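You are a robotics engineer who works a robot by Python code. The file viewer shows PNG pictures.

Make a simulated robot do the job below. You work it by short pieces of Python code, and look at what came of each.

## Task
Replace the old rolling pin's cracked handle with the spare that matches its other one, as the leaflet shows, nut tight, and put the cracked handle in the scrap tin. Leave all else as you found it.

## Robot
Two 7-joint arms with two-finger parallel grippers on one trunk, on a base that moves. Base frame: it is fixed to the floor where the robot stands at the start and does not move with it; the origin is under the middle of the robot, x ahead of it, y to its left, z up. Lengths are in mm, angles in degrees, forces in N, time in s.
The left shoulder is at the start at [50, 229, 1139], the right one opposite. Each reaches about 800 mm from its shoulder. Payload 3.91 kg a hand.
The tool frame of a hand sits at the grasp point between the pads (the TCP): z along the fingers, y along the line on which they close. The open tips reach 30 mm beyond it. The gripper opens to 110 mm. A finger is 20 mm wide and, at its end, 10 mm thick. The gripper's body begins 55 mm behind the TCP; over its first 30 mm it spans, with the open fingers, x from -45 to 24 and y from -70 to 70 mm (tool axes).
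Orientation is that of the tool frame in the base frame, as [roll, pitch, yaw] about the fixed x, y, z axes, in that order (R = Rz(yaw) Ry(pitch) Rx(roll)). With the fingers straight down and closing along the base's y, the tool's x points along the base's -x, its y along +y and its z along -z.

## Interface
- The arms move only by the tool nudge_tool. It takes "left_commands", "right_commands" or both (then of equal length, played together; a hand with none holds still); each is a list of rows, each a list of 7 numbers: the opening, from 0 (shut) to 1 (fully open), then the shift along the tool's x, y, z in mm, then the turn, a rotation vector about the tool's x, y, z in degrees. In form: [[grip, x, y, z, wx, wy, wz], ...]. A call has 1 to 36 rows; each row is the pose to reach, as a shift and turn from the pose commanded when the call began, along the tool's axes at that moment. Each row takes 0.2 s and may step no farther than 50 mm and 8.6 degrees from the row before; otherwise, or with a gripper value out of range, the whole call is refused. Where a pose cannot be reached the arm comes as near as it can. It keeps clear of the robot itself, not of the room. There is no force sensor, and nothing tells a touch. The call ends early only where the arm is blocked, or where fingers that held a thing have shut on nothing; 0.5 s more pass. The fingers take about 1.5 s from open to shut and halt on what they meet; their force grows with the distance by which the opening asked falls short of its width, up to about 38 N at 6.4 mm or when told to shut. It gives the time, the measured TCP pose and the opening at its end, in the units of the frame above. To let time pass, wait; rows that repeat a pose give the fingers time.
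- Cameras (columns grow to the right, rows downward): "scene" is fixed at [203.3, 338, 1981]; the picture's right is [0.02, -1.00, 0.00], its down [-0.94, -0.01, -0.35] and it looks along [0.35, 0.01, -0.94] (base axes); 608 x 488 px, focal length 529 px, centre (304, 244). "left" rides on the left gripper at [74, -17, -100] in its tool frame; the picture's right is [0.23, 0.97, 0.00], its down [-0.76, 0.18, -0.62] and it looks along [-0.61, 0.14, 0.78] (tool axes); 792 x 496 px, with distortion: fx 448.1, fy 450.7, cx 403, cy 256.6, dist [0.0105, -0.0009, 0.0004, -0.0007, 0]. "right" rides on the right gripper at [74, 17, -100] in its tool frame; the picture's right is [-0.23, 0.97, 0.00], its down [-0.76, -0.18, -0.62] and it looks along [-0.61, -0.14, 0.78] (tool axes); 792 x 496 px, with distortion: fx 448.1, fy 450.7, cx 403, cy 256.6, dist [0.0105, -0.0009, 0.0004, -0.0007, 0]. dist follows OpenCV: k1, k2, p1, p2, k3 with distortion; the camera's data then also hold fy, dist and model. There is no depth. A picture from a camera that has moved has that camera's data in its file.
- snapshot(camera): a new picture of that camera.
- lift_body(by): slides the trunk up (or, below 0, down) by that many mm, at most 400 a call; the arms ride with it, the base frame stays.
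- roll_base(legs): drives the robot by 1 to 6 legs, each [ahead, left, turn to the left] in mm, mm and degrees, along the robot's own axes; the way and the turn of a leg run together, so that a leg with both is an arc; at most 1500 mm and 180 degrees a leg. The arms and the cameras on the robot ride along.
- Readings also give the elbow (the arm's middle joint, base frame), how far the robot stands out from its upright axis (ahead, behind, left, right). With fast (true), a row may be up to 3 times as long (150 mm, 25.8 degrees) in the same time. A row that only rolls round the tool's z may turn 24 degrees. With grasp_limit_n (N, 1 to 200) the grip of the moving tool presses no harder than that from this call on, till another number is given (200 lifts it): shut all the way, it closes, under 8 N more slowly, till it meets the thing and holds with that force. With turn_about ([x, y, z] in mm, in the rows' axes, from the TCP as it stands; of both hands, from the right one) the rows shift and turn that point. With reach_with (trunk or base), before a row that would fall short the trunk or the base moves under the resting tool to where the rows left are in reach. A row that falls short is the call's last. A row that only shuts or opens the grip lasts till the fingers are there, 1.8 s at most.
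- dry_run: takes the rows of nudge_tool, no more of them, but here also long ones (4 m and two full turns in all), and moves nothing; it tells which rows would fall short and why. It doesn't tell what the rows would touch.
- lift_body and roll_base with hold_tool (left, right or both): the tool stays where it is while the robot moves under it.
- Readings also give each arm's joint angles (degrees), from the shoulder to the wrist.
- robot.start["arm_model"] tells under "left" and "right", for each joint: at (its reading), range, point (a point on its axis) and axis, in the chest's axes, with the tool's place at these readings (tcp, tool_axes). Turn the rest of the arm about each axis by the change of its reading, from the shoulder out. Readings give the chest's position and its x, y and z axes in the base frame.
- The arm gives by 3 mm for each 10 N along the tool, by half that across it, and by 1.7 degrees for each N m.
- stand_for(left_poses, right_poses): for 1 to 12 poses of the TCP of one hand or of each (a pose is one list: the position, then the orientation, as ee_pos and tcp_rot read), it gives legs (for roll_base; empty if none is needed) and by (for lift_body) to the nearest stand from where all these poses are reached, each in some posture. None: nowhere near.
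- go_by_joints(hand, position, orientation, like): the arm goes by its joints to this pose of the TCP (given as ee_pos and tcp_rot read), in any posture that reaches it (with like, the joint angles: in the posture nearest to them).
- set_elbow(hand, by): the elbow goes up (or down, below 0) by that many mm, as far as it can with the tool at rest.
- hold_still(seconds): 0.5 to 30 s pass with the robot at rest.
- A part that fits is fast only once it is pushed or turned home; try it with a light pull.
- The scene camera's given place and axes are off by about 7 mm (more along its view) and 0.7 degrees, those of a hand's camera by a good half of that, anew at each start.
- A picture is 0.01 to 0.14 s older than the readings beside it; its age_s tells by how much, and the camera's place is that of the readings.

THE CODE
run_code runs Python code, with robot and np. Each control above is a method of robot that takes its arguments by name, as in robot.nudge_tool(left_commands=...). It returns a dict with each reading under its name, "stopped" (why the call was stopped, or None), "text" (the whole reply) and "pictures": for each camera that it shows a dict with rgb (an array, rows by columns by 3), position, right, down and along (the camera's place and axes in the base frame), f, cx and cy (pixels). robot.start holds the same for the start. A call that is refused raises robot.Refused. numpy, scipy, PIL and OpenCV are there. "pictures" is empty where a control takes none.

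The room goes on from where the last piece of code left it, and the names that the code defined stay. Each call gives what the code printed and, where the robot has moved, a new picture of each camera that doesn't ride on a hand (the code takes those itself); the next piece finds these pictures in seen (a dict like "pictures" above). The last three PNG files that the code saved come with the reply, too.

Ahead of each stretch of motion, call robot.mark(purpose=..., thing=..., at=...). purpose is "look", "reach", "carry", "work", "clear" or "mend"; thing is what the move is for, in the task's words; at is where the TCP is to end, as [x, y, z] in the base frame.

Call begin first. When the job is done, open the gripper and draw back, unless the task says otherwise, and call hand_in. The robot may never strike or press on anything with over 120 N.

Request:
begin()

```text
The code runs in /workdir/runs/start0.
t: 0.0
left_ee_pos: [466.6, 290.6, 1117.9]
left_tcp_rot: [180.0, 0.0, -179.9]
left_width: 110.1
left_joint angles: [99.4, 51.5, -71.9, 91.5, -82.8, 115.2, -137.4]
left_elbow: [254.5, 460.5, 1177.1]
right_ee_pos: [407.9, -81.7, 1068.5]
right_tcp_rot: [-179.9, 0.0, -180.0]
right_width: 110.2
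right_joint angles: [86.5, 25.2, -63.4, 104.4, -86.7, 115.1, -100.7]
right_elbow: [338.7, -344.3, 1133.6]
trunk travel left (down, up): [-359.0, 144.0]
robot x, y, heading: [0.6, -1.8, 0.0]
stands out: [515.0, 295.0, 529.0, 411.0]
chest position: [0.2, 0.0, 1138.9]
chest axes: [[1.0, 0.0, 0.0], [0.0, 1.0, 0.0], [0.0, 0.0, 1.0]]
at 0 s; pictures: scene
```

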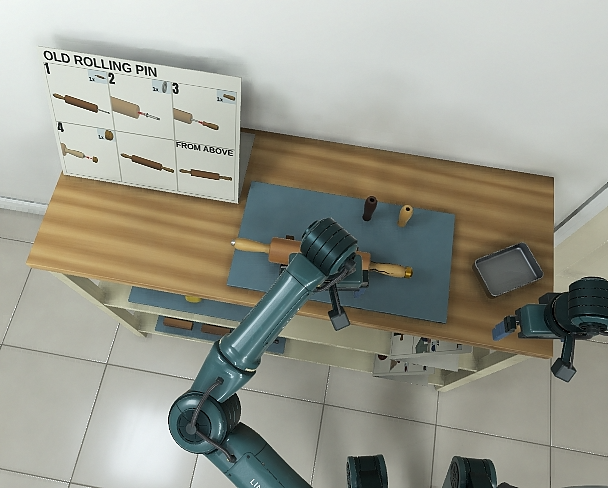

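```python
from PIL import Image
import cv2, json
print(robot.start.keys())
for k,v in robot.start.items():
    if k not in('pictures','text'): print(k,v)
P={}
for c in ['scene','left','right']:
    r=robot.snapshot(camera=c)
    p=r['pictures'][c]; P[c]=p
    print({k:v for k,v in p.items() if k!='rgb'})
    Image.fromarray(p['rgb']).save(c+'0.png')
im=Image.fromarray(P['scene']['rgb']).resize((1216*1,976),Image.LANCZOS); im.save('scene0.png')
```

```text
dict_keys(['stopped', 'text', 't', 'left_ee_pos', 'left_tcp_rot', 'left_width', 'left_joint angles', 'left_elbow', 'right_ee_pos', 'right_tcp_rot', 'right_width', 'right_joint angles', 'right_elbow', 'trunk travel left (down, up)', 'robot x, y, heading', 'stands out', 'chest position', 'chest axes', 'pictures', 'arm_model'])
stopped None
t 0.0
left_ee_pos [466.6, 290.6, 1117.9]
left_tcp_rot [180.0, 0.0, -179.9]
left_width 110.1
left_joint angles [99.4, 51.5, -71.9, 91.5, -82.8, 115.2, -137.4]
left_elbow [254.5, 460.5, 1177.1]
right_ee_pos [407.9, -81.7, 1068.5]
right_tcp_rot [-179.9, 0.0, -180.0]
right_width 110.2
right_joint angles [86.5, 25.2, -63.4, 104.4, -86.7, 115.1, -100.7]
right_elbow [338.7, -344.3, 1133.6]
trunk travel left (down, up) [-359.0, 144.0]
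robot x, y, heading [0.6, -1.8, 0.0]
stands out [515.0, 295.0, 529.0, 411.0]
chest position [0.2, 0.0, 1138.9]
chest axes [[1.0, 0.0, 0.0], [0.0, 1.0, 0.0], [0.0, 0.0, 1.0]]
arm_model {'left': {'at': [99.4, 51.5, -71.87, 91.53, -82.82, 115.16, -137.35], 'range': [[-66.0, 170.0], [-23.0, 147.0], [-147.0, 147.0], [2.0, 144.0], [-164.0, 164.0], [-115.0, 115.0], [-172.0, 172.0]], 'point': [[50.0, 164.6, 0.0], [50.0, 229.0, 0.0], [107.1, 301.8, 9.5], [254.1, 459.8, 40.1], [330.7, 416.3, 83.2], [466.6, 291.4, 170.1], [466.6, 291.4, 115.1]], 'axis': [[0.0, -1.0, 0.0], [-0.1633, 0.0, 0.9866], [-0.6142, -0.7826, -0.1017], [0.3955, -0.1938, -0.8978], [-0.6662, 0.6123, -0.4257], [0.6767, 0.7363, 0.0001], [-0.0004, 0.0003, 1.0]], 'slides': [False, False, False, False, False, False, False], 'tcp': [466.6, 291.3, -19.9], 'tool_axes': [[-1.0, -0.0011, -0.0004], [-0.0011, 1.0, -0.0003], [0.0004, -0.0003, -1.0]]}, 'right': {'at': [86.55, 25.17, -63.41, 104.41, -86.66, 115.09, -100.74], 'range': [[-66.0, 170.0], [-23.0, 147.0], [-147.0, 147.0], [2.0, 144.0], [-164.0, 164.0], [-115.0, 115.0], [-172.0, 172.0]], 'point': [[50.0, -164.6, 0.0], [50.0, -229.0, 0.0], [134.0, -268.5, -5.1], [338.2, -344.6, -8.4], [373.9, -263.4, 33.4], [408.4, -81.9, 119.9], [408.4, -81.9, 64.9]], 'axis': [[0.0, -1.0, 0.0], [-0.0602, 0.0, -0.9982], [0.9034, -0.4252, -0.0545], [-0.1362, -0.4051, 0.9041], [0.1689, 0.8897, 0.4241], [-0.9825, 0.1865, 0.0], [0.0001, 0.0001, -1.0]], 'slides': [False, False, False, False, False, False, False], 'tcp': [408.4, -81.9, -70.1], 'tool_axes': [[-1.0, 0.0001, -0.0001], [0.0001, 1.0, 0.0001], [0.0001, 0.0001, -1.0]]}}
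{'position': array([ 203.3,  338. , 1981. ]), 'right': array([ 0.0156, -0.9999,  0.    ]), 'down': array([-0.9358, -0.0146, -0.3521]), 'along': array([ 0.3521,  0.0055, -0.936 ]), 'f': 528.8, 'cx': 304.0, 'cy': 244.0, 'age_s': 0.087}
{'position': array([ 391.9,  274.6, 1218.3]), 'right': array([-2.280e-01,  9.737e-01, -5.000e-04]), 'down': array([0.7611, 0.1785, 0.6235]), 'along': array([ 0.6072,  0.1418, -0.7818]), 'f': 448.1, 'cx': 403.0, 'cy': 256.6, 'fy': 450.7, 'dist': array([ 0.0105, -0.0009,  0.0004, -0.0007,  0.    ]), 'model': 'radial', 'age_s': 0.027}
{'position': array([ 334.3,  -64.2, 1168.4]), 'right': array([2.271e-01, 9.738e-01, 1.000e-04]), 'down': array([ 0.7626, -0.1779,  0.6219]), 'along': array([ 0.6057, -0.1412, -0.783 ]), 'f': 448.1, 'cx': 403.0, 'cy': 256.6, 'fy': 450.7, 'dist': array([ 0.0105, -0.0009,  0.0004, -0.0007,  0.    ]), 'model': 'radial', 'age_s': 0.018}
at 0 s; pictures: left0.png, right0.png, scene0.png
```

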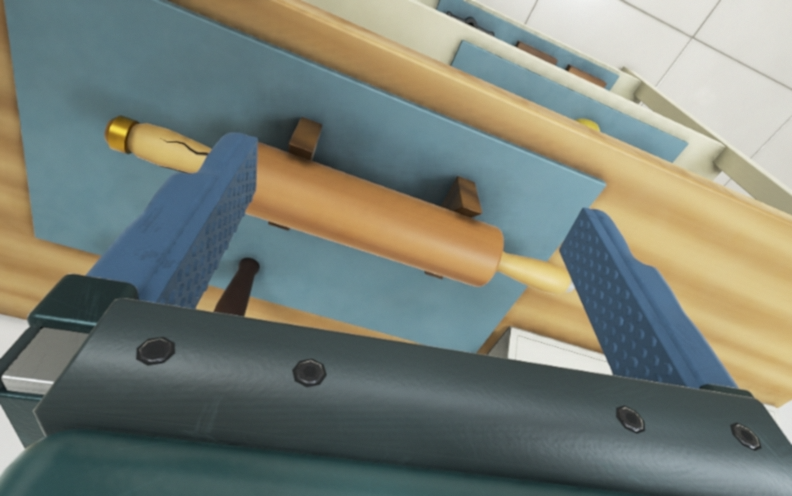

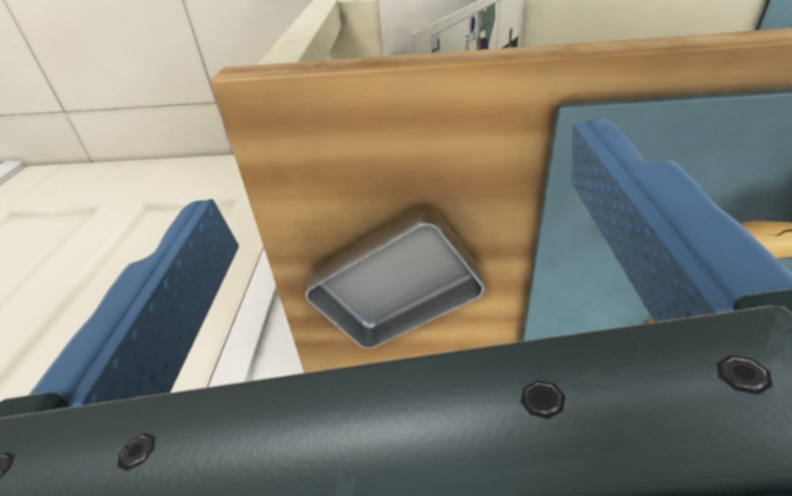

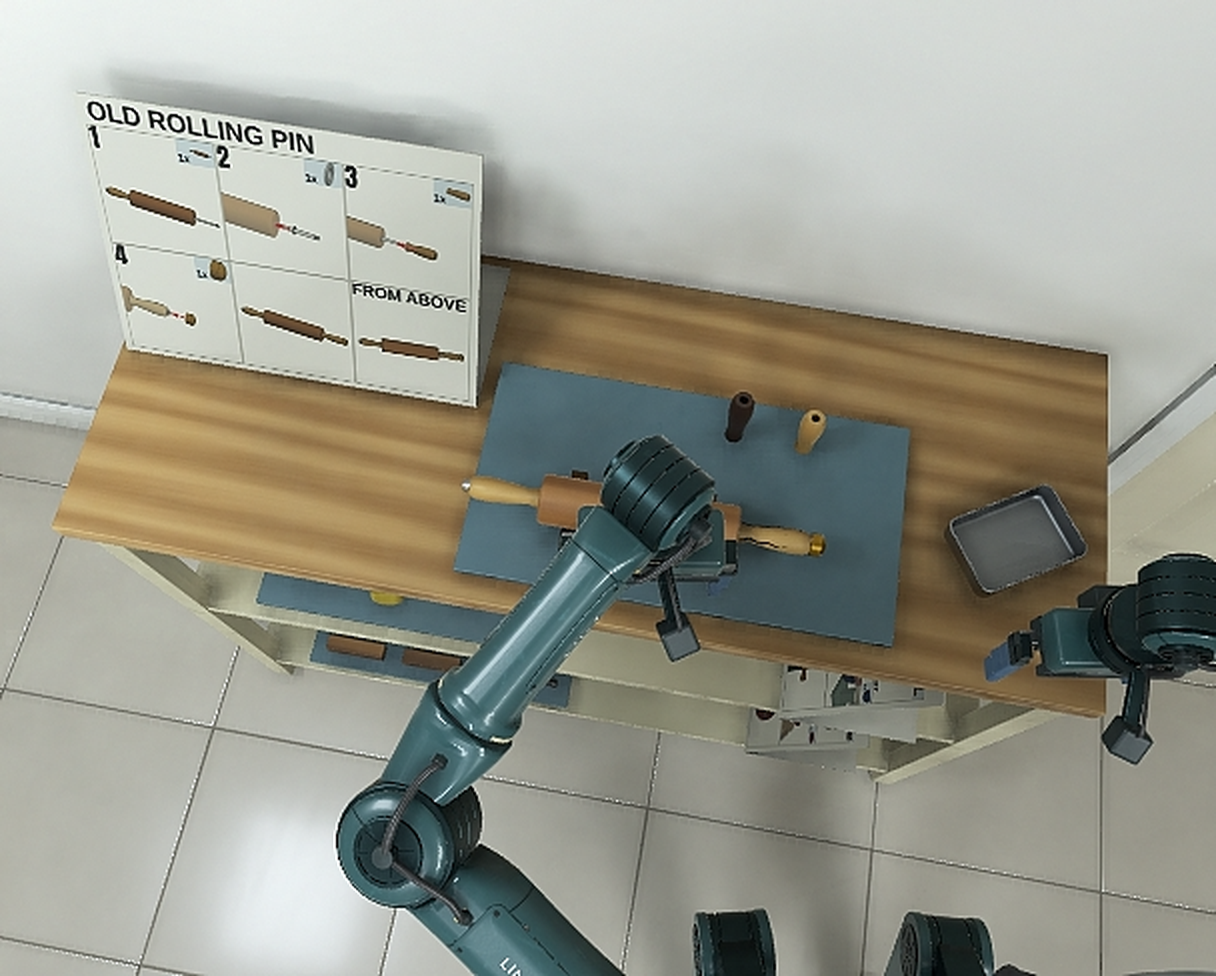

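```python
def crop(p,box,s,name):
    a=p['rgb'] if isinstance(p,dict) else p
    im=Image.fromarray(a).crop(box); im=im.resize((int(im.width*s),int(im.height*s)),Image.BICUBIC); im.save(name)
def avg(c,n=8):
    A=[robot.snapshot(camera=c)['pictures'][c] for i in range(n)]
    p=dict(A[-1]); p['rgb']=np.clip(np.mean([a['rgb'].astype(float) for a in A],0),0,255).astype(np.uint8); return p
S0=avg('scene',12); L0=avg('left'); R0=avg('right')
crop(S0,(35,40,250,210),6.5,'a.png')
crop(S0,(220,170,560,330),4.2,'b.png')
crop(L0,(80,90,600,330),2.8,'c.png')
```

```text
at 0 s; pictures: a.png, b.png, c.png
```

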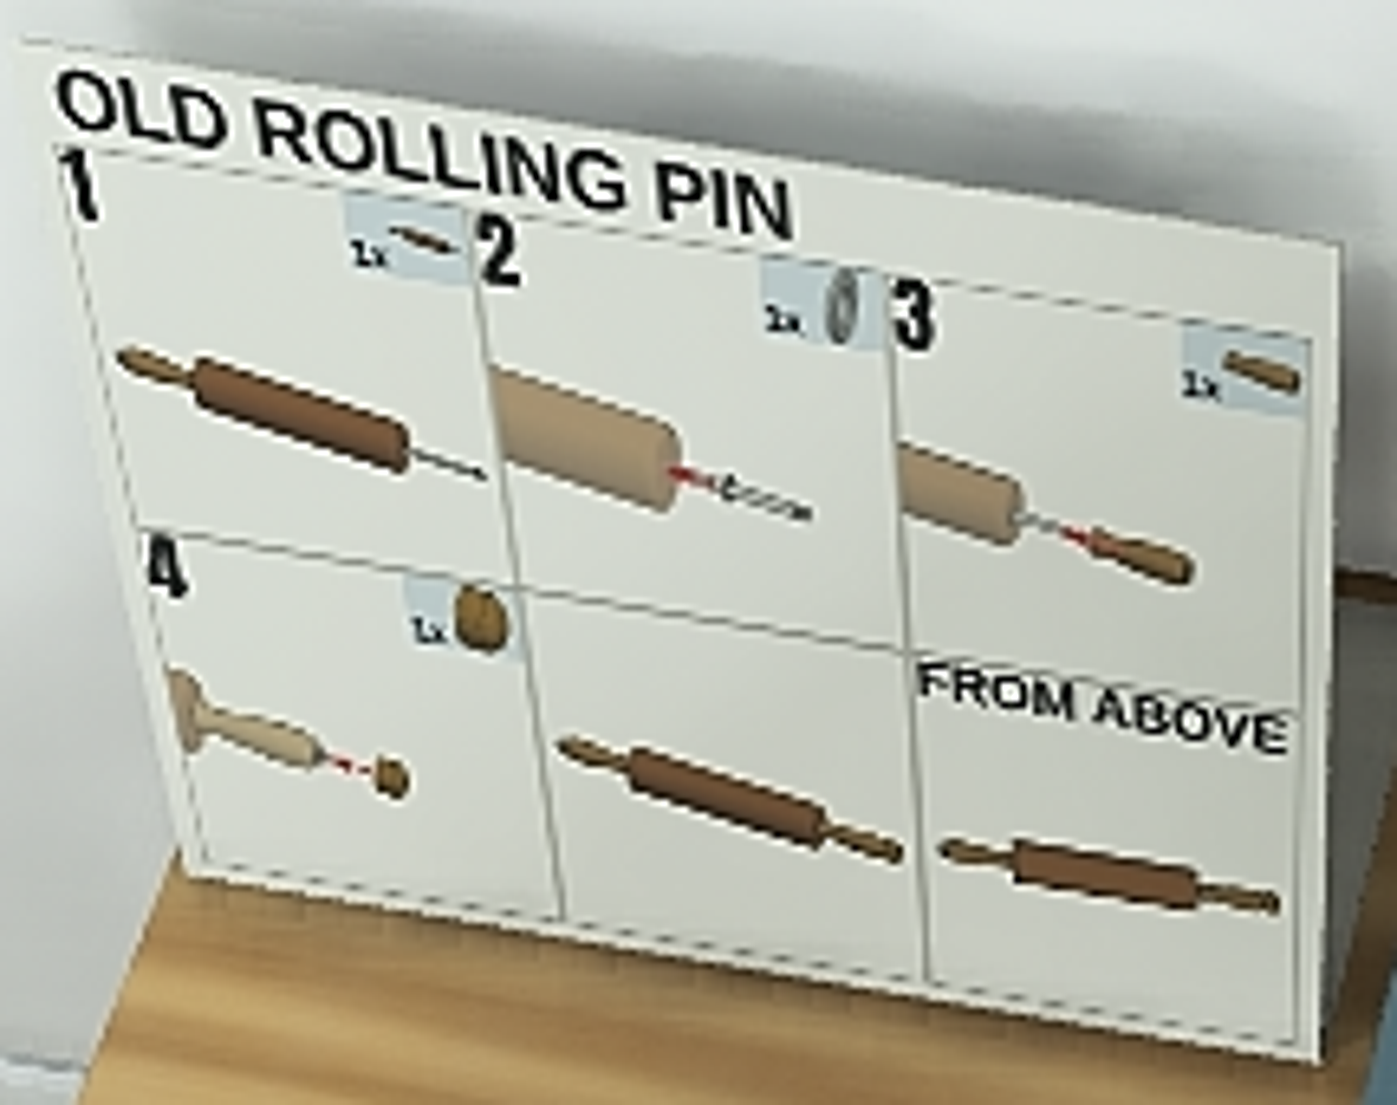

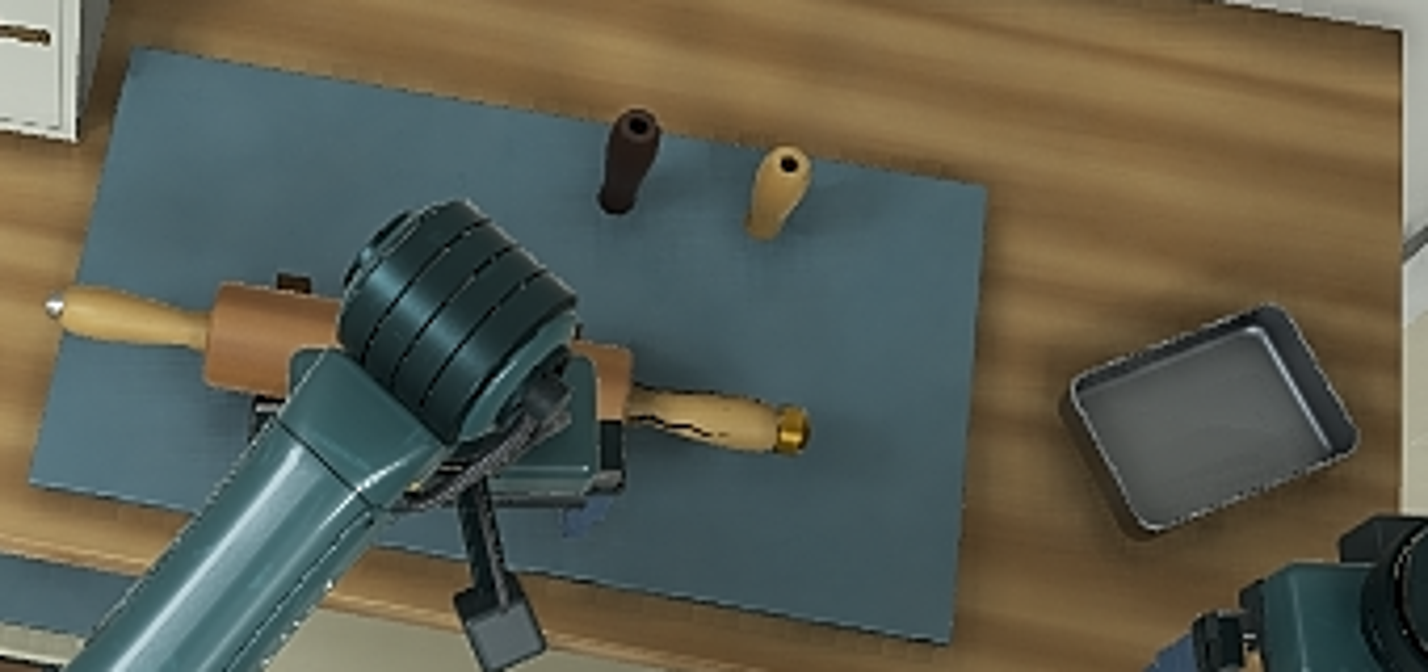

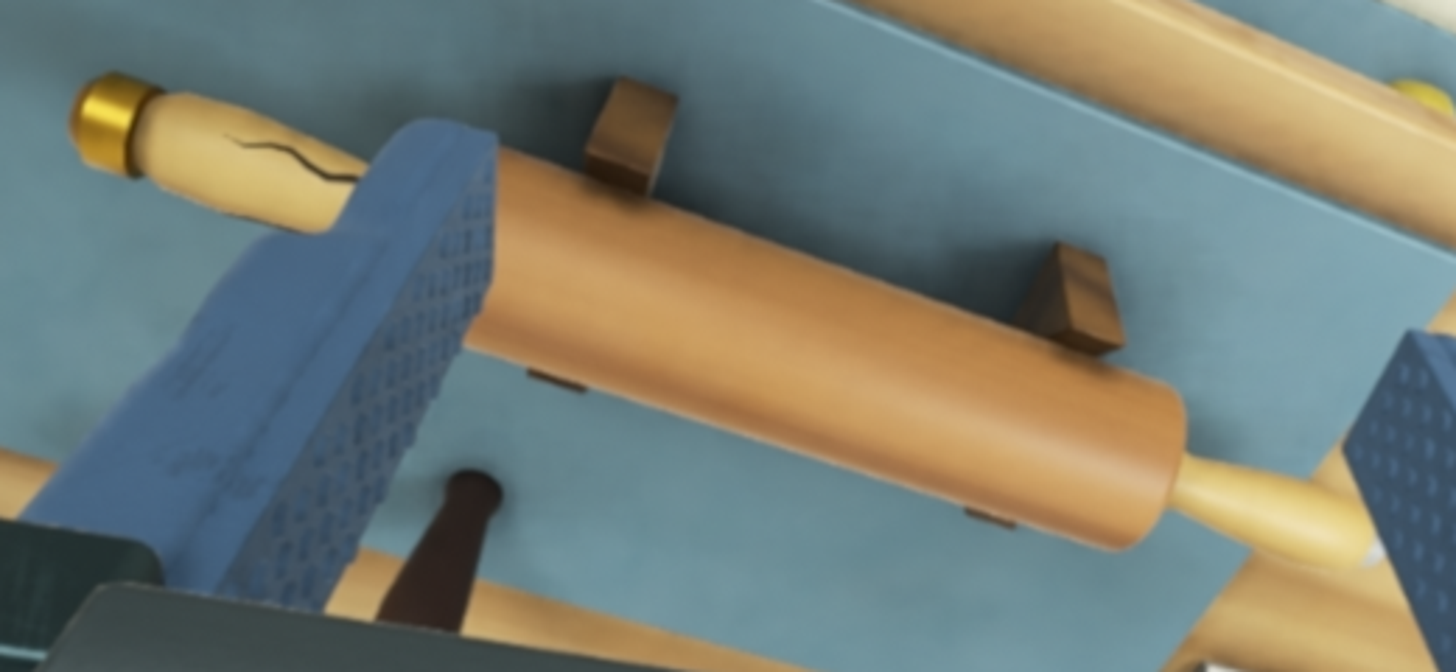

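```python
from scipy.spatial.transform import Rotation as Rot, Slerp
np.set_printoptions(precision=2,suppress=True,linewidth=160)
def Kof(p): return np.array([[p['f'],0,p['cx']],[0,p.get('fy',p['f']),p['cy']],[0,0,1.]])
def Rc(p): return np.array([p['right'],p['down'],p['along']],float).T
def ray(p,uv):
    d=np.array(p.get('dist',np.zeros(5)),float)
    n=cv2.undistortPoints(np.array([[uv]],float),Kof(p),d)[0,0]
    v=Rc(p)@np.array([n[0],n[1],1]); return np.array(p['position'],float),v/np.linalg.norm(v)
def proj(p,X):
    X=np.atleast_2d(np.array(X,float)); Y=(X-p['position'])@Rc(p)
    d=np.array(p.get('dist',np.zeros(5)),float)
    return cv2.projectPoints(Y,np.zeros(3),np.zeros(3),Kof(p),d)[0][:,0]
def tri(*obs):
    A=np.zeros((3,3));b=np.zeros(3);rs=[ray(p,uv) for p,uv in obs]
    for o,v in rs:
        M=np.eye(3)-np.outer(v,v);A+=M;b+=M@o
    X=np.linalg.solve(A,b)
    return X,[round(float(np.linalg.norm(np.cross(X-o,v))),1) for o,v in rs]
def onz(p,uv,z):
    o,v=ray(p,uv);return o+v*(z-o[2])/v[2]
sb=lambda x,y:(220+x/4.2,170+y/4.2)
lc=lambda x,y:(80+x/2.8,90+y/2.8)
print('nut end',tri((S0,sb(808,432)),(L0,lc(78,117))))
print('nut mid',tri((S0,sb(790,430)),(L0,lc(115,125))))
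print('mat NL',tri((S0,sb(30,482)),(L0,(607,185))))
print('mat FR',tri((S0,sb(987,186)),(L0,(35,237))))
print('mat NR',tri((S0,sb(949,643)),(R0,(558,105))))
print('dark base',tri((S0,sb(616,198)),(L0,lc(474,492))))
print('barrel left',tri((S0,sb(213,333)),(L0,lc(1165,472))))
print('left end',tri((S0,sb(60,307)),(L0,lc(1375,540))))
print('table corner',tri((S0,(552,358)),(R0,(213,80))))
print('tin',tri((S0,sb(1072,385)),(R0,(484,291))),tri((S0,sb(1150,530)),(R0,(430,222))),tri((S0,sb(1357,445)),(R0,(306,293))),tri((S0,sb(1275,305)),(R0,(368,347))))
```

```text
nut end (array([530.84, 128.54, 967.45]), [5.5, 5.5])
nut mid (array([530.21, 137.31, 969.97]), [4.8, 4.8])
mat NL (array([542.09, 511.62, 845.5 ]), [11.4, 11.4])
mat FR (array([690.38,  10.4 , 897.2 ]), [4.1, 4.1])
mat NR (array([465.9 ,  25.17, 834.46]), [12.4, 12.4])
dark base (array([668.07, 204.27, 916.1 ]), [3.6, 3.6])
barrel left (array([593.36, 408.29, 928.61]), [9.3, 9.3])
left end (array([612.99, 489.38, 914.4 ]), [9.9, 9.9])
table corner (array([ 307.74,   11.93, 1302.23]), [12.1, 12.1])
tin (array([588.49, -43.96, 888.83]), [15.9, 15.9]) (array([512.1 , -75.64, 886.84]), [15.3, 15.3]) (array([ 539.61, -172.9 ,  920.29]), [13.7, 13.7]) (array([ 621.85, -149.24,  905.71]), [14.9, 14.9])
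at 0 s; pictures: none, as the robot has not moved
```

```python
from PIL import ImageDraw
def tiles(items,name,r=14,s=10,cols=5):
    # items: (pic,(u,v),label) ; continuous px coords, centre marked
    W=2*r*s; rows=(len(items)+cols-1)//cols
    out=Image.new('RGB',(cols*(W+4),rows*(W+4)),'white')
    for i,(p,uv,lab) in enumerate(items):
        im=Image.fromarray(p['rgb']).transform((W,W),Image.AFFINE,(1/s,0,uv[0]-r,0,1/s,uv[1]-r),Image.BICUBIC)
        d=ImageDraw.Draw(im); c=W/2
        for a,b in((-14,-5),(5,14)):
            d.line([c+a,c,c+b,c],fill='red'); d.line([c,c+a,c,c+b],fill='red')
        d.text((3,3),f'{lab} {uv[0]:.1f},{uv[1]:.1f}',fill='yellow')
        out.paste(im,((i%cols)*(W+4),(i//cols)*(W+4)))
    out.save(name)
def gcrop(p,box,s,name,pts=None,step=20,lines=None):
    im=Image.fromarray(p['rgb']).crop(box); im=im.resize((int(im.width*s),int(im.height*s)),Image.BICUBIC)
    d=ImageDraw.Draw(im)
    for u in range((box[0]//step+1)*step,box[2],step):
        x=(u-box[0])*s; d.line([x,0,x,8],fill='red'); d.text((x+2,8),str(u),fill='red')
        for v in range((box[1]//step+1)*step,box[3],step):
            y=(v-box[1])*s; d.point([(x,y),(x+1,y),(x,y+1),(x-1,y),(x,y-1)],fill='red')
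    for v in range((box[1]//step+1)*step,box[3],step):
        y=(v-box[1])*s; d.line([0,y,8,y],fill='red'); d.text((10,y-5),str(v),fill='red')
    if pts is not None:
        for u,v in pts:
            x,y=(u-box[0])*s,(v-box[1])*s; d.ellipse([x-2,y-2,x+2,y+2],outline='lime')
    if lines is not None:
        for L in lines:
            d.line([((u-box[0])*s,(v-box[1])*s) for u,v in L],fill='lime')
    im.save(name)
tiles([(S0,sb(30,482),'matNL'),(S0,sb(987,186),'matFR'),(S0,sb(949,643),'matNR'),(S0,sb(135,45),'matFL'),(S0,(552,358),'tabNR'),
(S0,(554,177),'tabFR'),(S0,(26,263),'tabNL'),(L0,(607,185),'matNL'),(L0,(35,237),'matFR'),(R0,(558,105),'matNR'),(R0,(213,80),'tabNR'),(S0,sb(616,198),'dark'),(L0,lc(474,492),'dark'),(S0,sb(789,163),'light top'),(S0,sb(763,225),'light base')],'a.png')
gcrop(L0,(80,90,340,250),5.5,'b.png')
gcrop(L0,(380,150,640,330),5.5,'c.png')
```

```text
at 0 s; pictures: a.png, b.png, c.png
```

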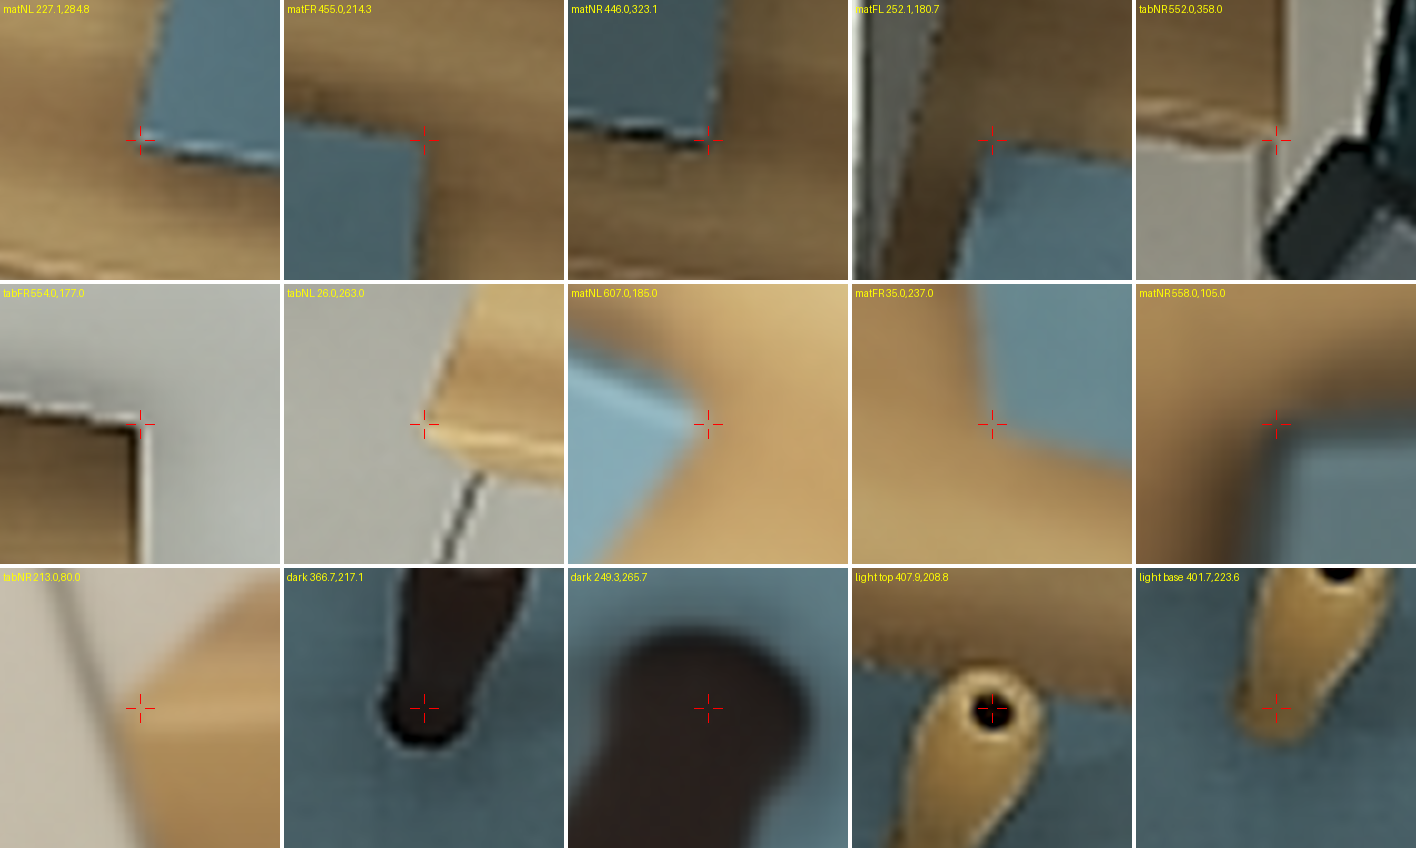

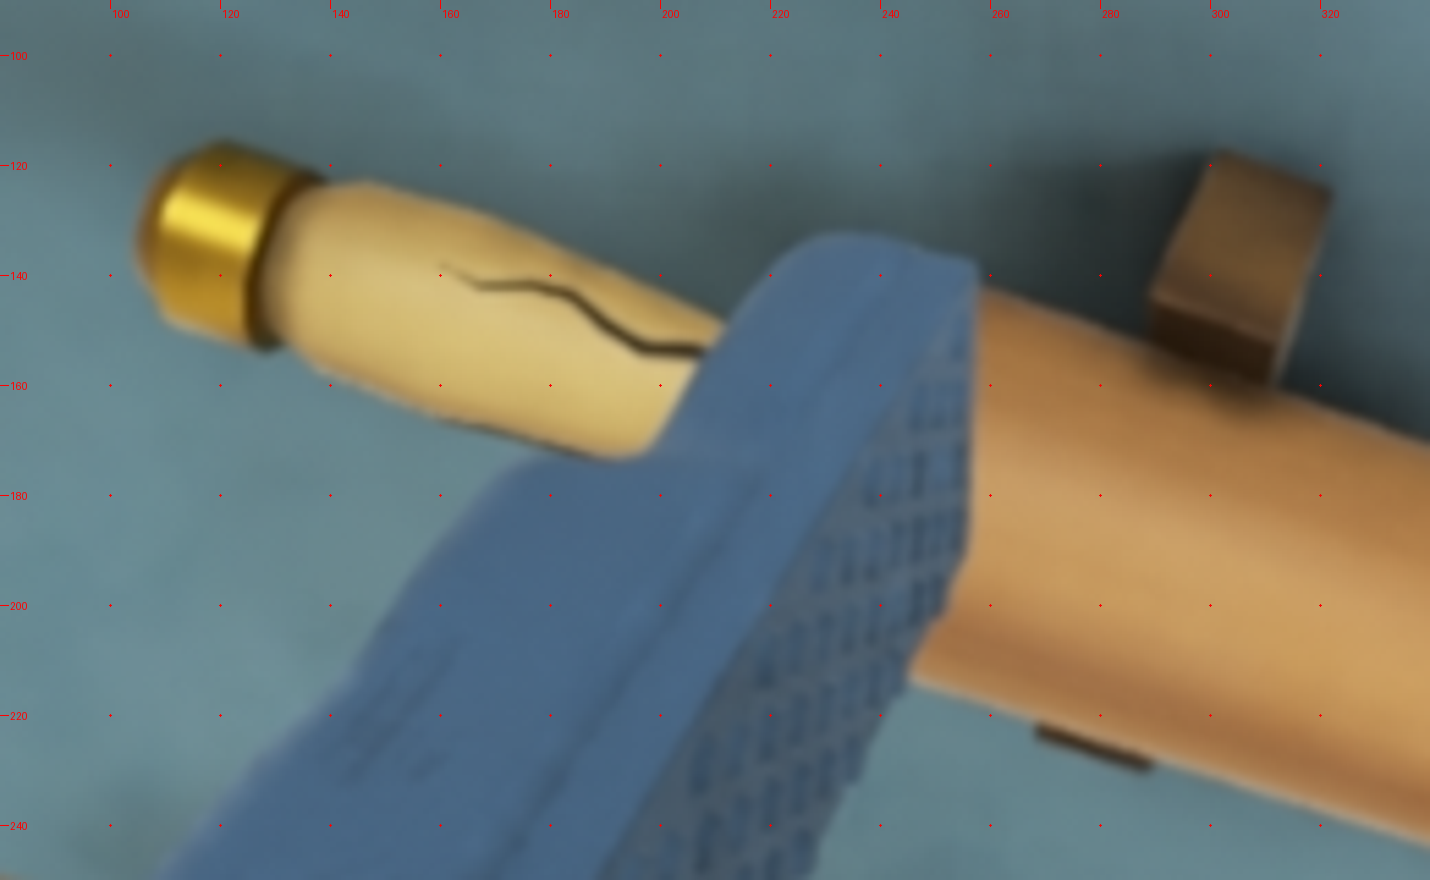

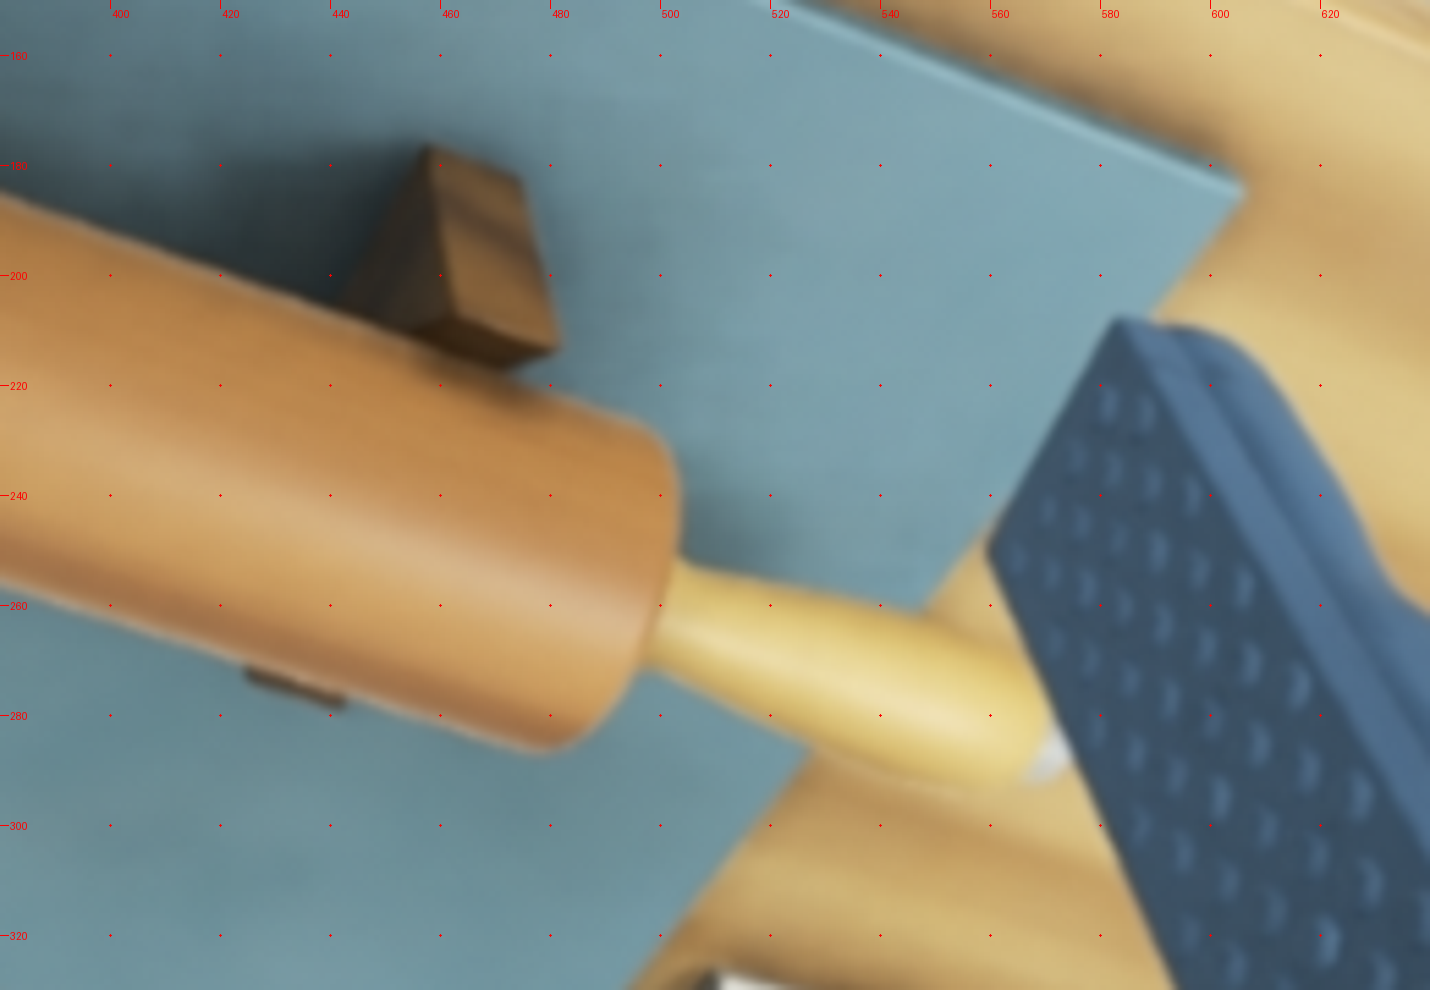

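```python
tiles([(L0,(583,207.5),'+y+x'),(L0,(559,250),'+y-x'),(L0,(257.5,138),'-y+x'),(L0,(256,190),'-y-x'),(L0,(155.5,350.5),'s1'),
(R0,(573,126),'+y+x'),(R0,(573,180),'+y-x'),(R0,(213,199),'-y+x'),(R0,(239,246),'-y-x'),(L0,(309.5,372),'s2'),(L0,(630.5,419),'s3'),(L0,(746,436),'s4'),(R0,(137,451),'s2'),(R0,(543,398.5),'s3'),(R0,(744,374),'s4')],'a.png',r=28,s=5)
gcrop(R0,(280,180,520,370),5.5,'b.png')
gcrop(S0,(350,185,560,310),7,'c.png',step=10)
```

```text
at 0 s; pictures: a.png, b.png, c.png
```

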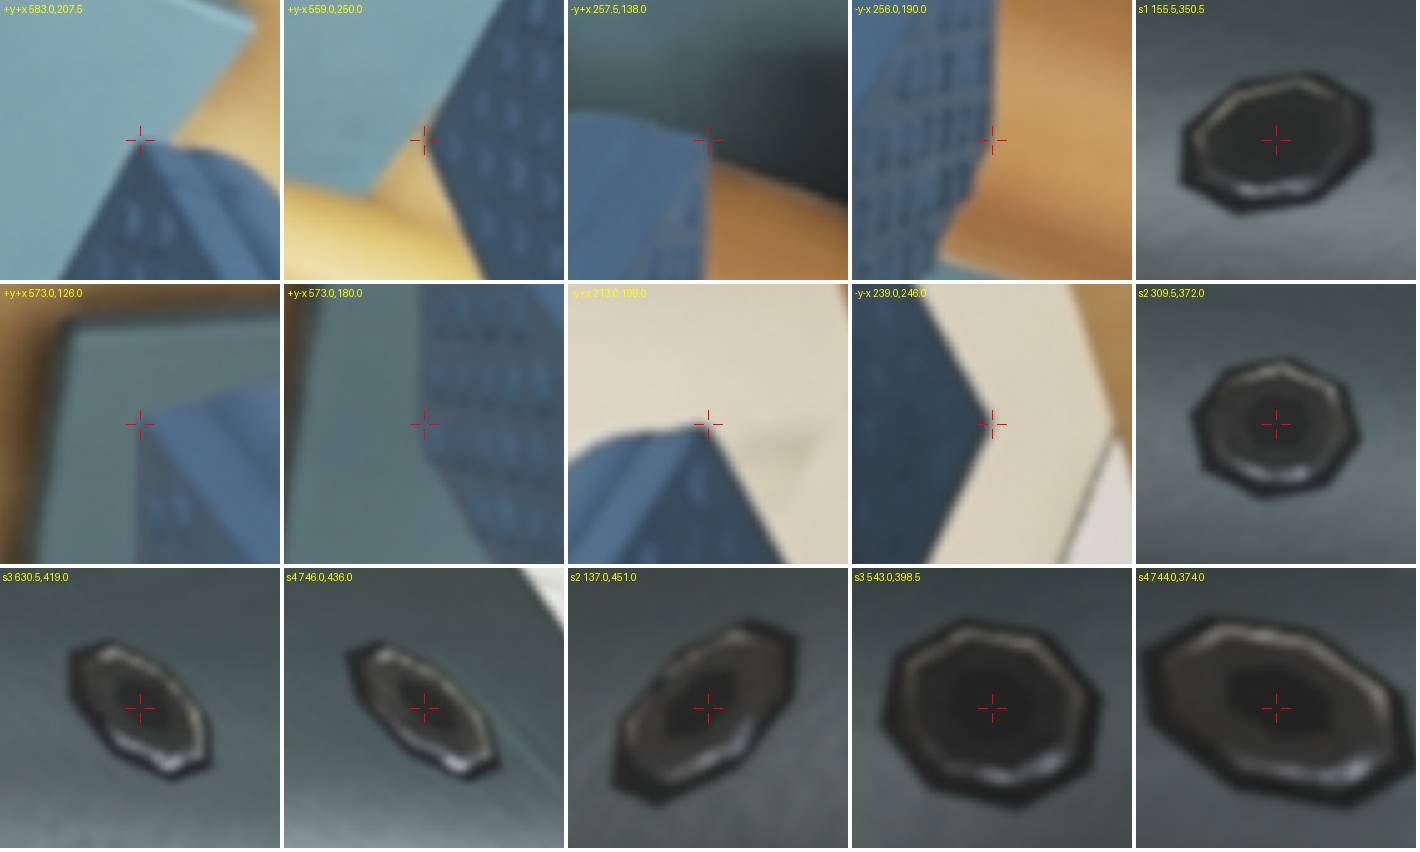

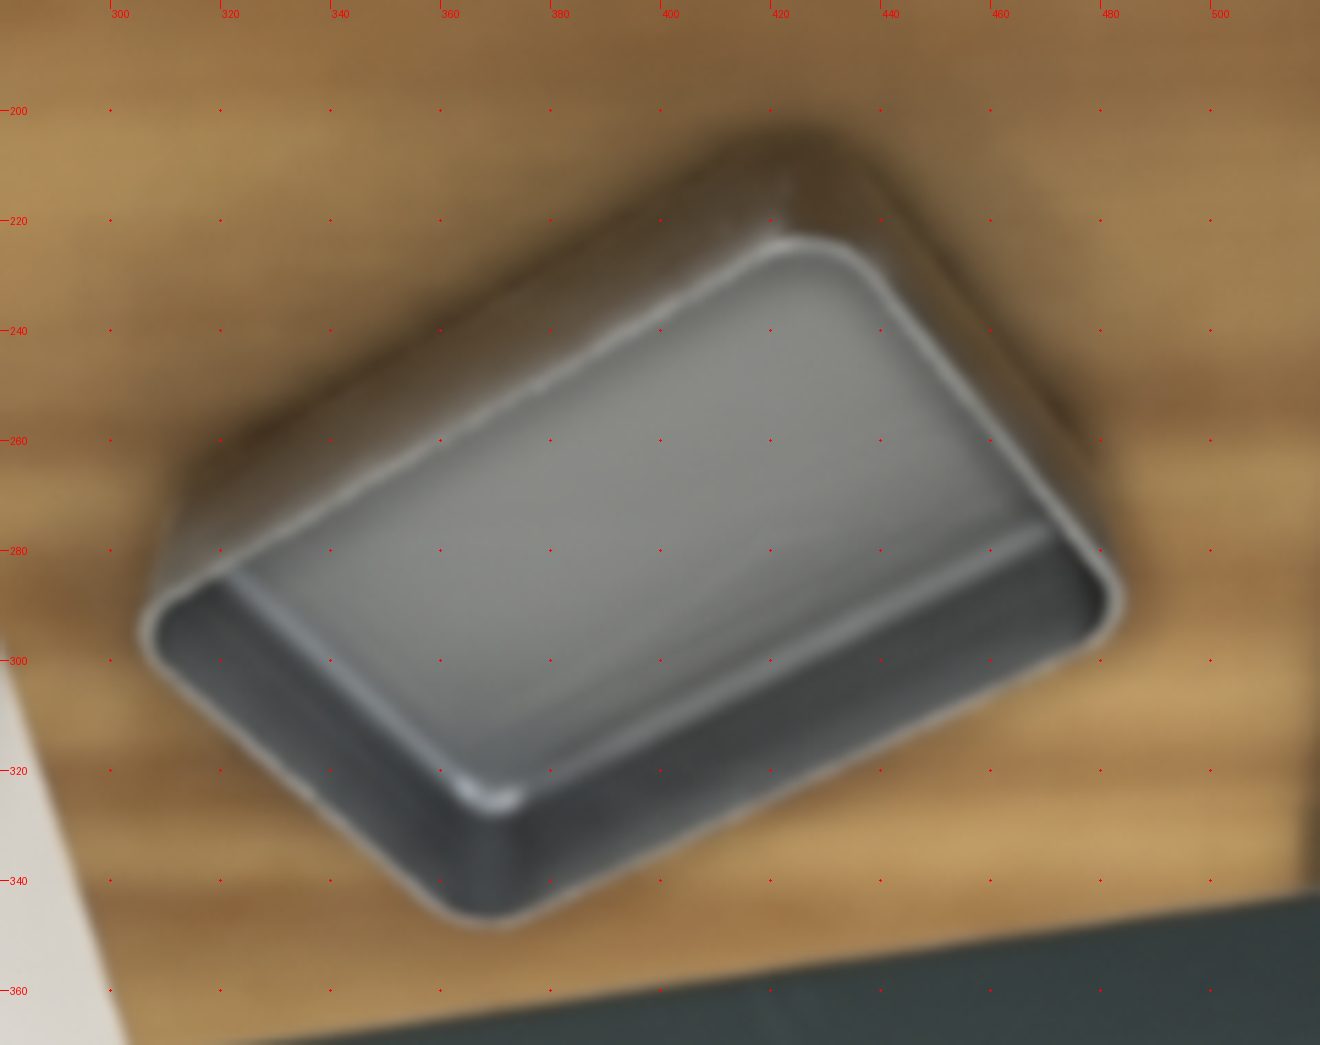

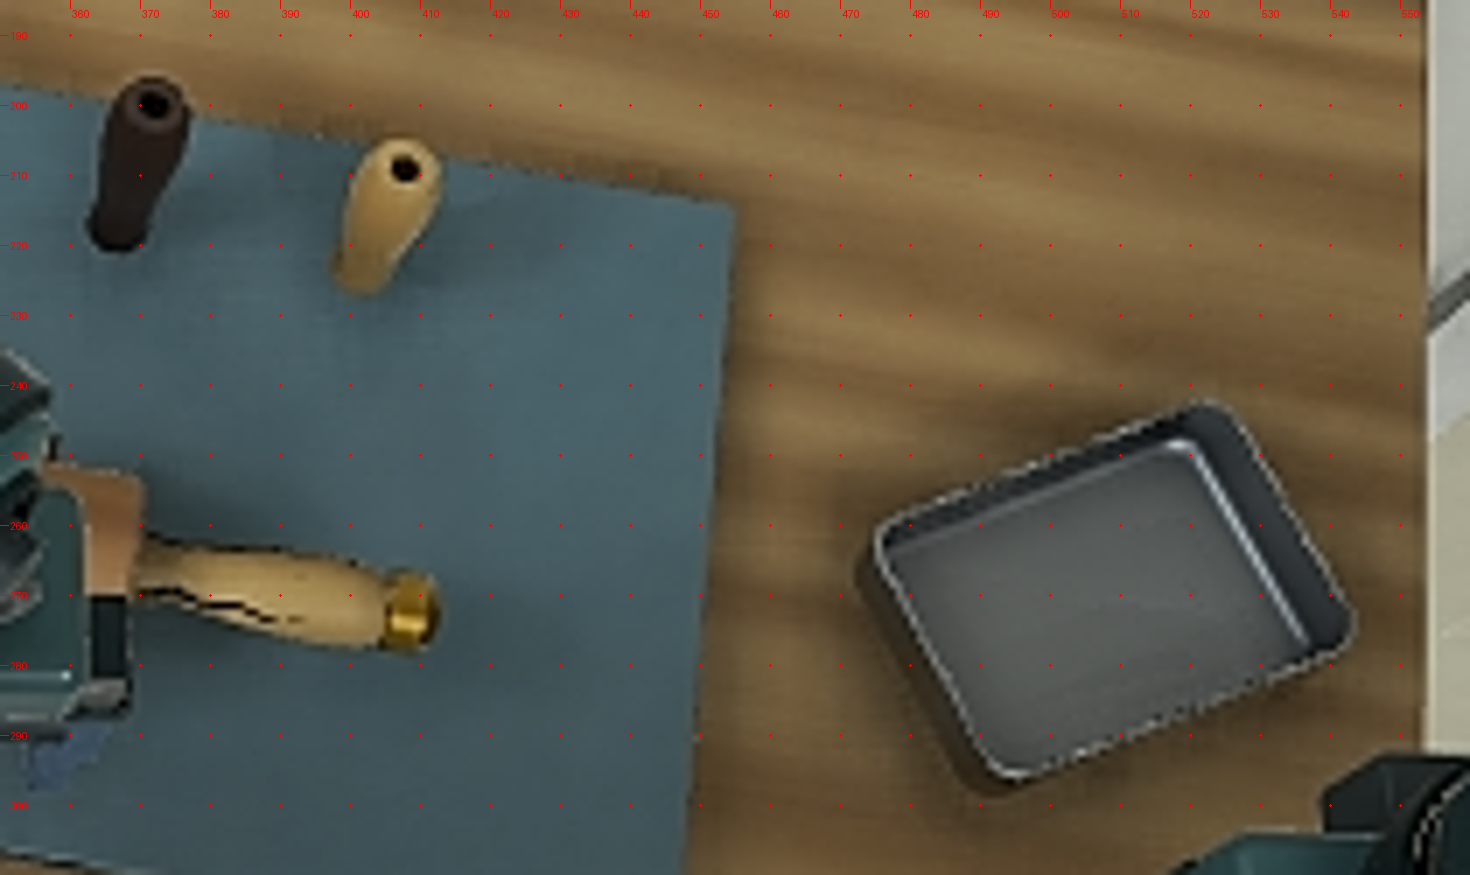

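```python
from scipy.optimize import least_squares
def Rof(rpy): return Rot.from_euler('xyz',rpy,degrees=True).as_matrix()
S0['cam']='scene';L0['cam']='left';R0['cam']='right'
def corr(p,c):
    q=dict(p);R=Rc(p);u,_,vt=np.linalg.svd(R);R=u@vt
    q['position']=np.array(p['position'],float)+R@c[:3]
    R2=R@Rot.from_rotvec(np.radians(c[3:])).as_matrix();q['right'],q['down'],q['along']=R2.T;return q
def intool(p,pos,rpy):
    T=Rof(rpy);q=dict(p);q['position']=T.T@(p['position']-np.array(pos))
    for k in('right','down','along'):q[k]=T.T@p[k]
    return q
st=robot.start
TL=intool(L0,st['left_ee_pos'],st['left_tcp_rot']);TR=intool(R0,st['right_ee_pos'],st['right_tcp_rot'])
print(TL['position'],TR['position'])
V={'scene':np.zeros(6),'left':np.zeros(6),'right':np.zeros(6),'zm':np.array([870.]),'tip':np.array([9.,30.,55.]),'scr':np.array([24.,-60,25,48])}
PRI={'scene':(np.zeros(6),np.array([5,5,9,.6,.6,.6])),'left':(np.zeros(6),np.array([3,3,4,.35,.35,.35])),'right':(np.zeros(6),np.array([3,3,4,.35,.35,.35])),'tip':(np.array([10.,30,55]),np.array([1.5,1,.5]))}
OBS=[] # (pic, fn(V)->X, uv, sigma, label)
def pt(name,init,obs,flat=None,sig=0.7):
    if name not in V: V[name]=np.array(init,float)
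    f=(lambda W:W[name]) if flat is None else (lambda W:np.r_[W[name],W['zm'][0]+flat])
    for p,uv in obs: OBS.append((p,f,np.array(uv,float),sig*(0.7 if p['cam']=='scene' else 1),name))
for T,uvs in((TL,[(583,207.5),(559.3,250),(257.7,137.5),(256,191)]),(TR,[(572,124.5),(572.5,184),(212.5,198.5),(239,246)])):
    for (sy,sx),uv in zip([(1,1),(1,-1),(-1,1),(-1,-1)],uvs):
        OBS.append((T,lambda W,sx=sx,sy=sy:np.array([sx*W['tip'][0],sy*W['tip'][2],W['tip'][1]]),np.array(uv),1.5,'tip'))
for T,i,s,uv in[(TL,3,-1,(155.5,351)),(TL,2,-1,(309.5,372.5)),(TL,2,1,(630.5,419.3)),(TL,3,1,(746,436.5)),(TR,2,-1,(136.5,451.5)),(TR,2,1,(542.7,399.3)),(TR,3,1,(744.3,374.5))]:
    OBS.append((T,lambda W,i=i,s=s:np.array([W['scr'][0],s*W['scr'][i],W['scr'][1]]),np.array(uv),1.0,'scr'))
pt('matNL',[540,510],[(S0,(226.9,284.8)),(L0,(606.5,185))],0)
pt('matFR',[690,10],[(S0,(455,214.4)),(L0,(35,237.3))],0)
pt('matNR',[465,25],[(S0,(446,322.8)),(R0,(559.5,107))],0)
pt('darkb',[668,204],[(S0,(366.7,217.3)),(L0,(249.2,265.7))],3,1.2)
pt('nut',[530,137,960],[(S0,(408,272.4)),(L0,(123.5,134.5))],None,1.)
pt('tin1',[588,-44,890],[(S0,(475.3,261.3)),(R0,(483,291))],None,1.5)
pt('tin2',[512,-75,890],[(S0,(493.7,295.7)),(R0,(429,224))],None,1.5)
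pt('tin3',[540,-172,890],[(S0,(543,275.3)),(R0,(306.3,294.5))],None,1.5)
pt('tin4',[620,-150,890],[(S0,(523.7,242.5)),(R0,(368,348))],None,1.5)
pt('barL',[590,408,930],[(S0,(271.2,249.4)),(L0,(487,257))],None,2.5)
EXTRA=[]
def solve(show=True):
    keys=list(V);sz=[len(V[k]) for k in keys];idx=np.cumsum([0]+sz)
    un=lambda x:{k:x[idx[i]:idx[i+1]] for i,k in enumerate(keys)}
    def res(x):
        W=un(x);r=[];C={}
        for p,f,uv,s,l in OBS:
            if id(p) not in C:C[id(p)]=corr(p,W[p['cam']])
            r+=list((proj(C[id(p)],f(W))[0]-uv)/s)
        for k,(m,s) in PRI.items(): r+=list((W[k]-m)/s)
        for e in EXTRA: r+=list(e(W))
        return np.array(r)
    o=least_squares(res,np.concatenate([V[k] for k in keys]),x_scale='jac')
    sd=un(np.sqrt(np.diag(np.linalg.pinv(o.jac.T@o.jac))))
    V.update(un(o.x))
    if show:
        for k in keys:print(k,V[k],'+-',sd[k])
        print('cost',o.cost,[(OBS[i][4],OBS[i][0]['cam'],np.round(o.fun[2*i:2*i+2],1).tolist()) for i in range(len(OBS)) if np.abs(o.fun[2*i:2*i+2]).max()>1.8])
C=lambda p:corr(p,V[p['cam']])
solve()
```

```text
[  74.73  -15.87 -100.4 ] [ 73.6   17.33 -99.93]
scene [ 3.55 -2.26  5.59  0.79  0.86 -0.31] +- [4.53 4.54 4.39 0.24 0.22 0.19]
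left [-7.41 -1.42 -4.04  0.13 -0.11 -0.08] +- [0.54 0.82 1.42 0.22 0.18 0.1 ]
right [ 3.28 -1.05  8.77 -0.01  0.18 -0.42] +- [0.46 0.8  1.33 0.25 0.19 0.12]
zm [862.76] +- [2.92]
tip [ 9.6  29.57 55.18] +- [0.2  0.93 0.45]
scr [ 22.73 -63.19  25.08  45.69] +- [0.8  1.25 0.41 0.71]
matNL [544.67 490.54] +- [1.73 2.3 ]
matFR [726.2  -26.43] +- [2.79 1.56]
matNR [469.02  15.86] +- [1.48 0.78]
darkb [712.4  179.07] +- [2.89 1.4 ]
nut [562.79 103.06 917.99] +- [2.98 2.56 5.2 ]
tin1 [602.25 -53.53 886.32] +- [3.87 1.39 4.78]
tin2 [524.3  -84.62 889.39] +- [3.67 1.46 5.84]
tin3 [ 572.37 -197.64  888.12] +- [4.94 3.56 6.64]
tin4 [ 648.23 -165.45  888.52] +- [4.84 2.6  5.32]
barL [611.66 393.56 912.36] +- [ 6.7   3.96 10.33]
cost 11.628720726561477 []
at 0 s; pictures: none, as the robot has not moved
```

```python
r=robot.snapshot(camera='left');print({k:v for k,v in r.items() if k!='pictures'})
V['pin']=np.array([595.,295,918,9.,25.]) # point at y fixed, z, yaw, radius
PRI['pin']=(V['pin'].copy(),np.array([100,.01,100,100,100]))
def axis(W):
    a=np.radians(W['pin'][3]);return W['pin'][:3],np.array([np.sin(a),np.cos(a),0])  # points from nut to far end
SIL=[(L0,(260,142.3)),(L0,(340,170.3)),(L0,(380,184.7)),(L0,(420,199.3)),(L0,(494,226.3)),(L0,(246,214)),(L0,(300,231.7)),(L0,(340,244.3)),(L0,(380,257)),(L0,(420,269.7)),(L0,(470,285.5))]
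def e_sil(W):
    c,a=axis(W);r=[]
    for p,uv in SIL:
        o,v=ray(corr(p,W[p['cam']]),uv);n=np.cross(v,a);n/=np.linalg.norm(n)
        r.append((abs((o-c)@n)-W['pin'][4])/(1.2 if p['cam']=='scene' else .4))
    d=W['nut']-c;r+=list((d-(d@a)*a)/.2)
    return r
SIL+=[(S0,sb(240,284)),(S0,sb(330,298)),(S0,sb(225,387)),(S0,sb(280,395)),(S0,(364,251.8))]
EXTRA.append(e_sil);solve()
c,a=axis(V)
for n,uv in[('leftend',sb(45,305)),('lefthandle end',sb(65,308)),('barL',(271.2,249.4)),('barR',(368.5,265.5)),('nut in',(404.7,272)),('nut out',(412.6,273))]:
    X=onz(C(S0),uv,c[2]);print(n,X,(X-c)@a)
for n,uv in[('ch',(301,117)),('ch',(322,124)),('ch',(458,176)),('ch',(475,182))]:
    X=onz(C(L0),uv,V['zm'][0]);print(n,X,(X-c)@a)
print('spare base',onz(C(S0),(401.5,223.3),V['zm'][0]+2),[onz(C(S0),(407.9,209.1),V['zm'][0]+h) for h in(75,80,85,90)])
print(robot.dry_run(left_commands=[[1,-100,0,100,0,0,-80]]))
```

```text
{'stopped': None, 'text': 'taken', 'taken': ''}
scene [ 3.52 -1.83  5.36  0.79  0.86 -0.36] +- [4.5  4.54 4.34 0.24 0.22 0.17]
left [-7.44 -1.4  -4.03  0.13 -0.1  -0.09] +- [0.53 0.82 1.42 0.22 0.18 0.1 ]
right [ 3.29 -1.02  8.77  0.01  0.18 -0.42] +- [0.46 0.8  1.33 0.25 0.19 0.12]
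zm [862.95] +- [2.85]
tip [ 9.6  29.57 55.18] +- [0.2  0.93 0.45]
scr [ 22.69 -63.18  25.09  45.71] +- [0.8  1.25 0.41 0.71]
matNL [544.41 490.47] +- [1.69 2.24]
matFR [726.   -26.18] +- [2.74 1.52]
matNR [468.85  15.81] +- [1.46 0.76]
darkb [712.11 179.22] +- [2.84 1.4 ]
nut [562.61 103.23 918.2 ] +- [2.2  1.72 3.5 ]
tin1 [602.14 -53.51 886.31] +- [3.87 1.39 4.77]
tin2 [524.16 -84.61 889.49] +- [3.66 1.46 5.83]
tin3 [ 572.42 -197.7   887.96] +- [4.92 3.55 6.64]
tin4 [ 648.28 -165.47  888.36] +- [4.82 2.6  5.31]
barL [611.17 393.44 912.89] +- [ 6.64  3.93 10.24]
pin [593.08 295.   918.2    9.03  27.32] +- [2.4  0.01 3.5  0.17 0.3 ]
cost 14.259017591310863 []
leftend [621.76 481.41 918.2 ] 188.60027123477636
lefthandle end [620.35 471.1  918.2 ] 178.20102995425634
barL [608.13 393.98 918.2 ] 100.11538068253742
barR [576.22 186.45 918.2 ] -109.85127527667863
nut in [563.35 110.21 918.2 ] -187.16749857626414
nut out [561.49  93.59 918.2 ] -203.87540332364395
ch [544.83 216.2  862.95] -85.3923794178428
ch [546.75 233.59 862.95] -67.9239462657897
ch [566.55 357.27 862.95] 57.33293596201569
ch [568.78 373.97 862.95] 74.17786664058
spare base [699.2   99.99 864.95] [array([700.92,  99.7 , 937.95]), array([698.54, 100.84, 942.95]), array([696.16, 101.97, 947.95]), array([693.78, 103.1 , 952.95])]
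{'stopped': None, 'text': 'every row is in reach', 'every row is in reach': '', 'pictures': {}}
at 0 s; pictures: scene
```

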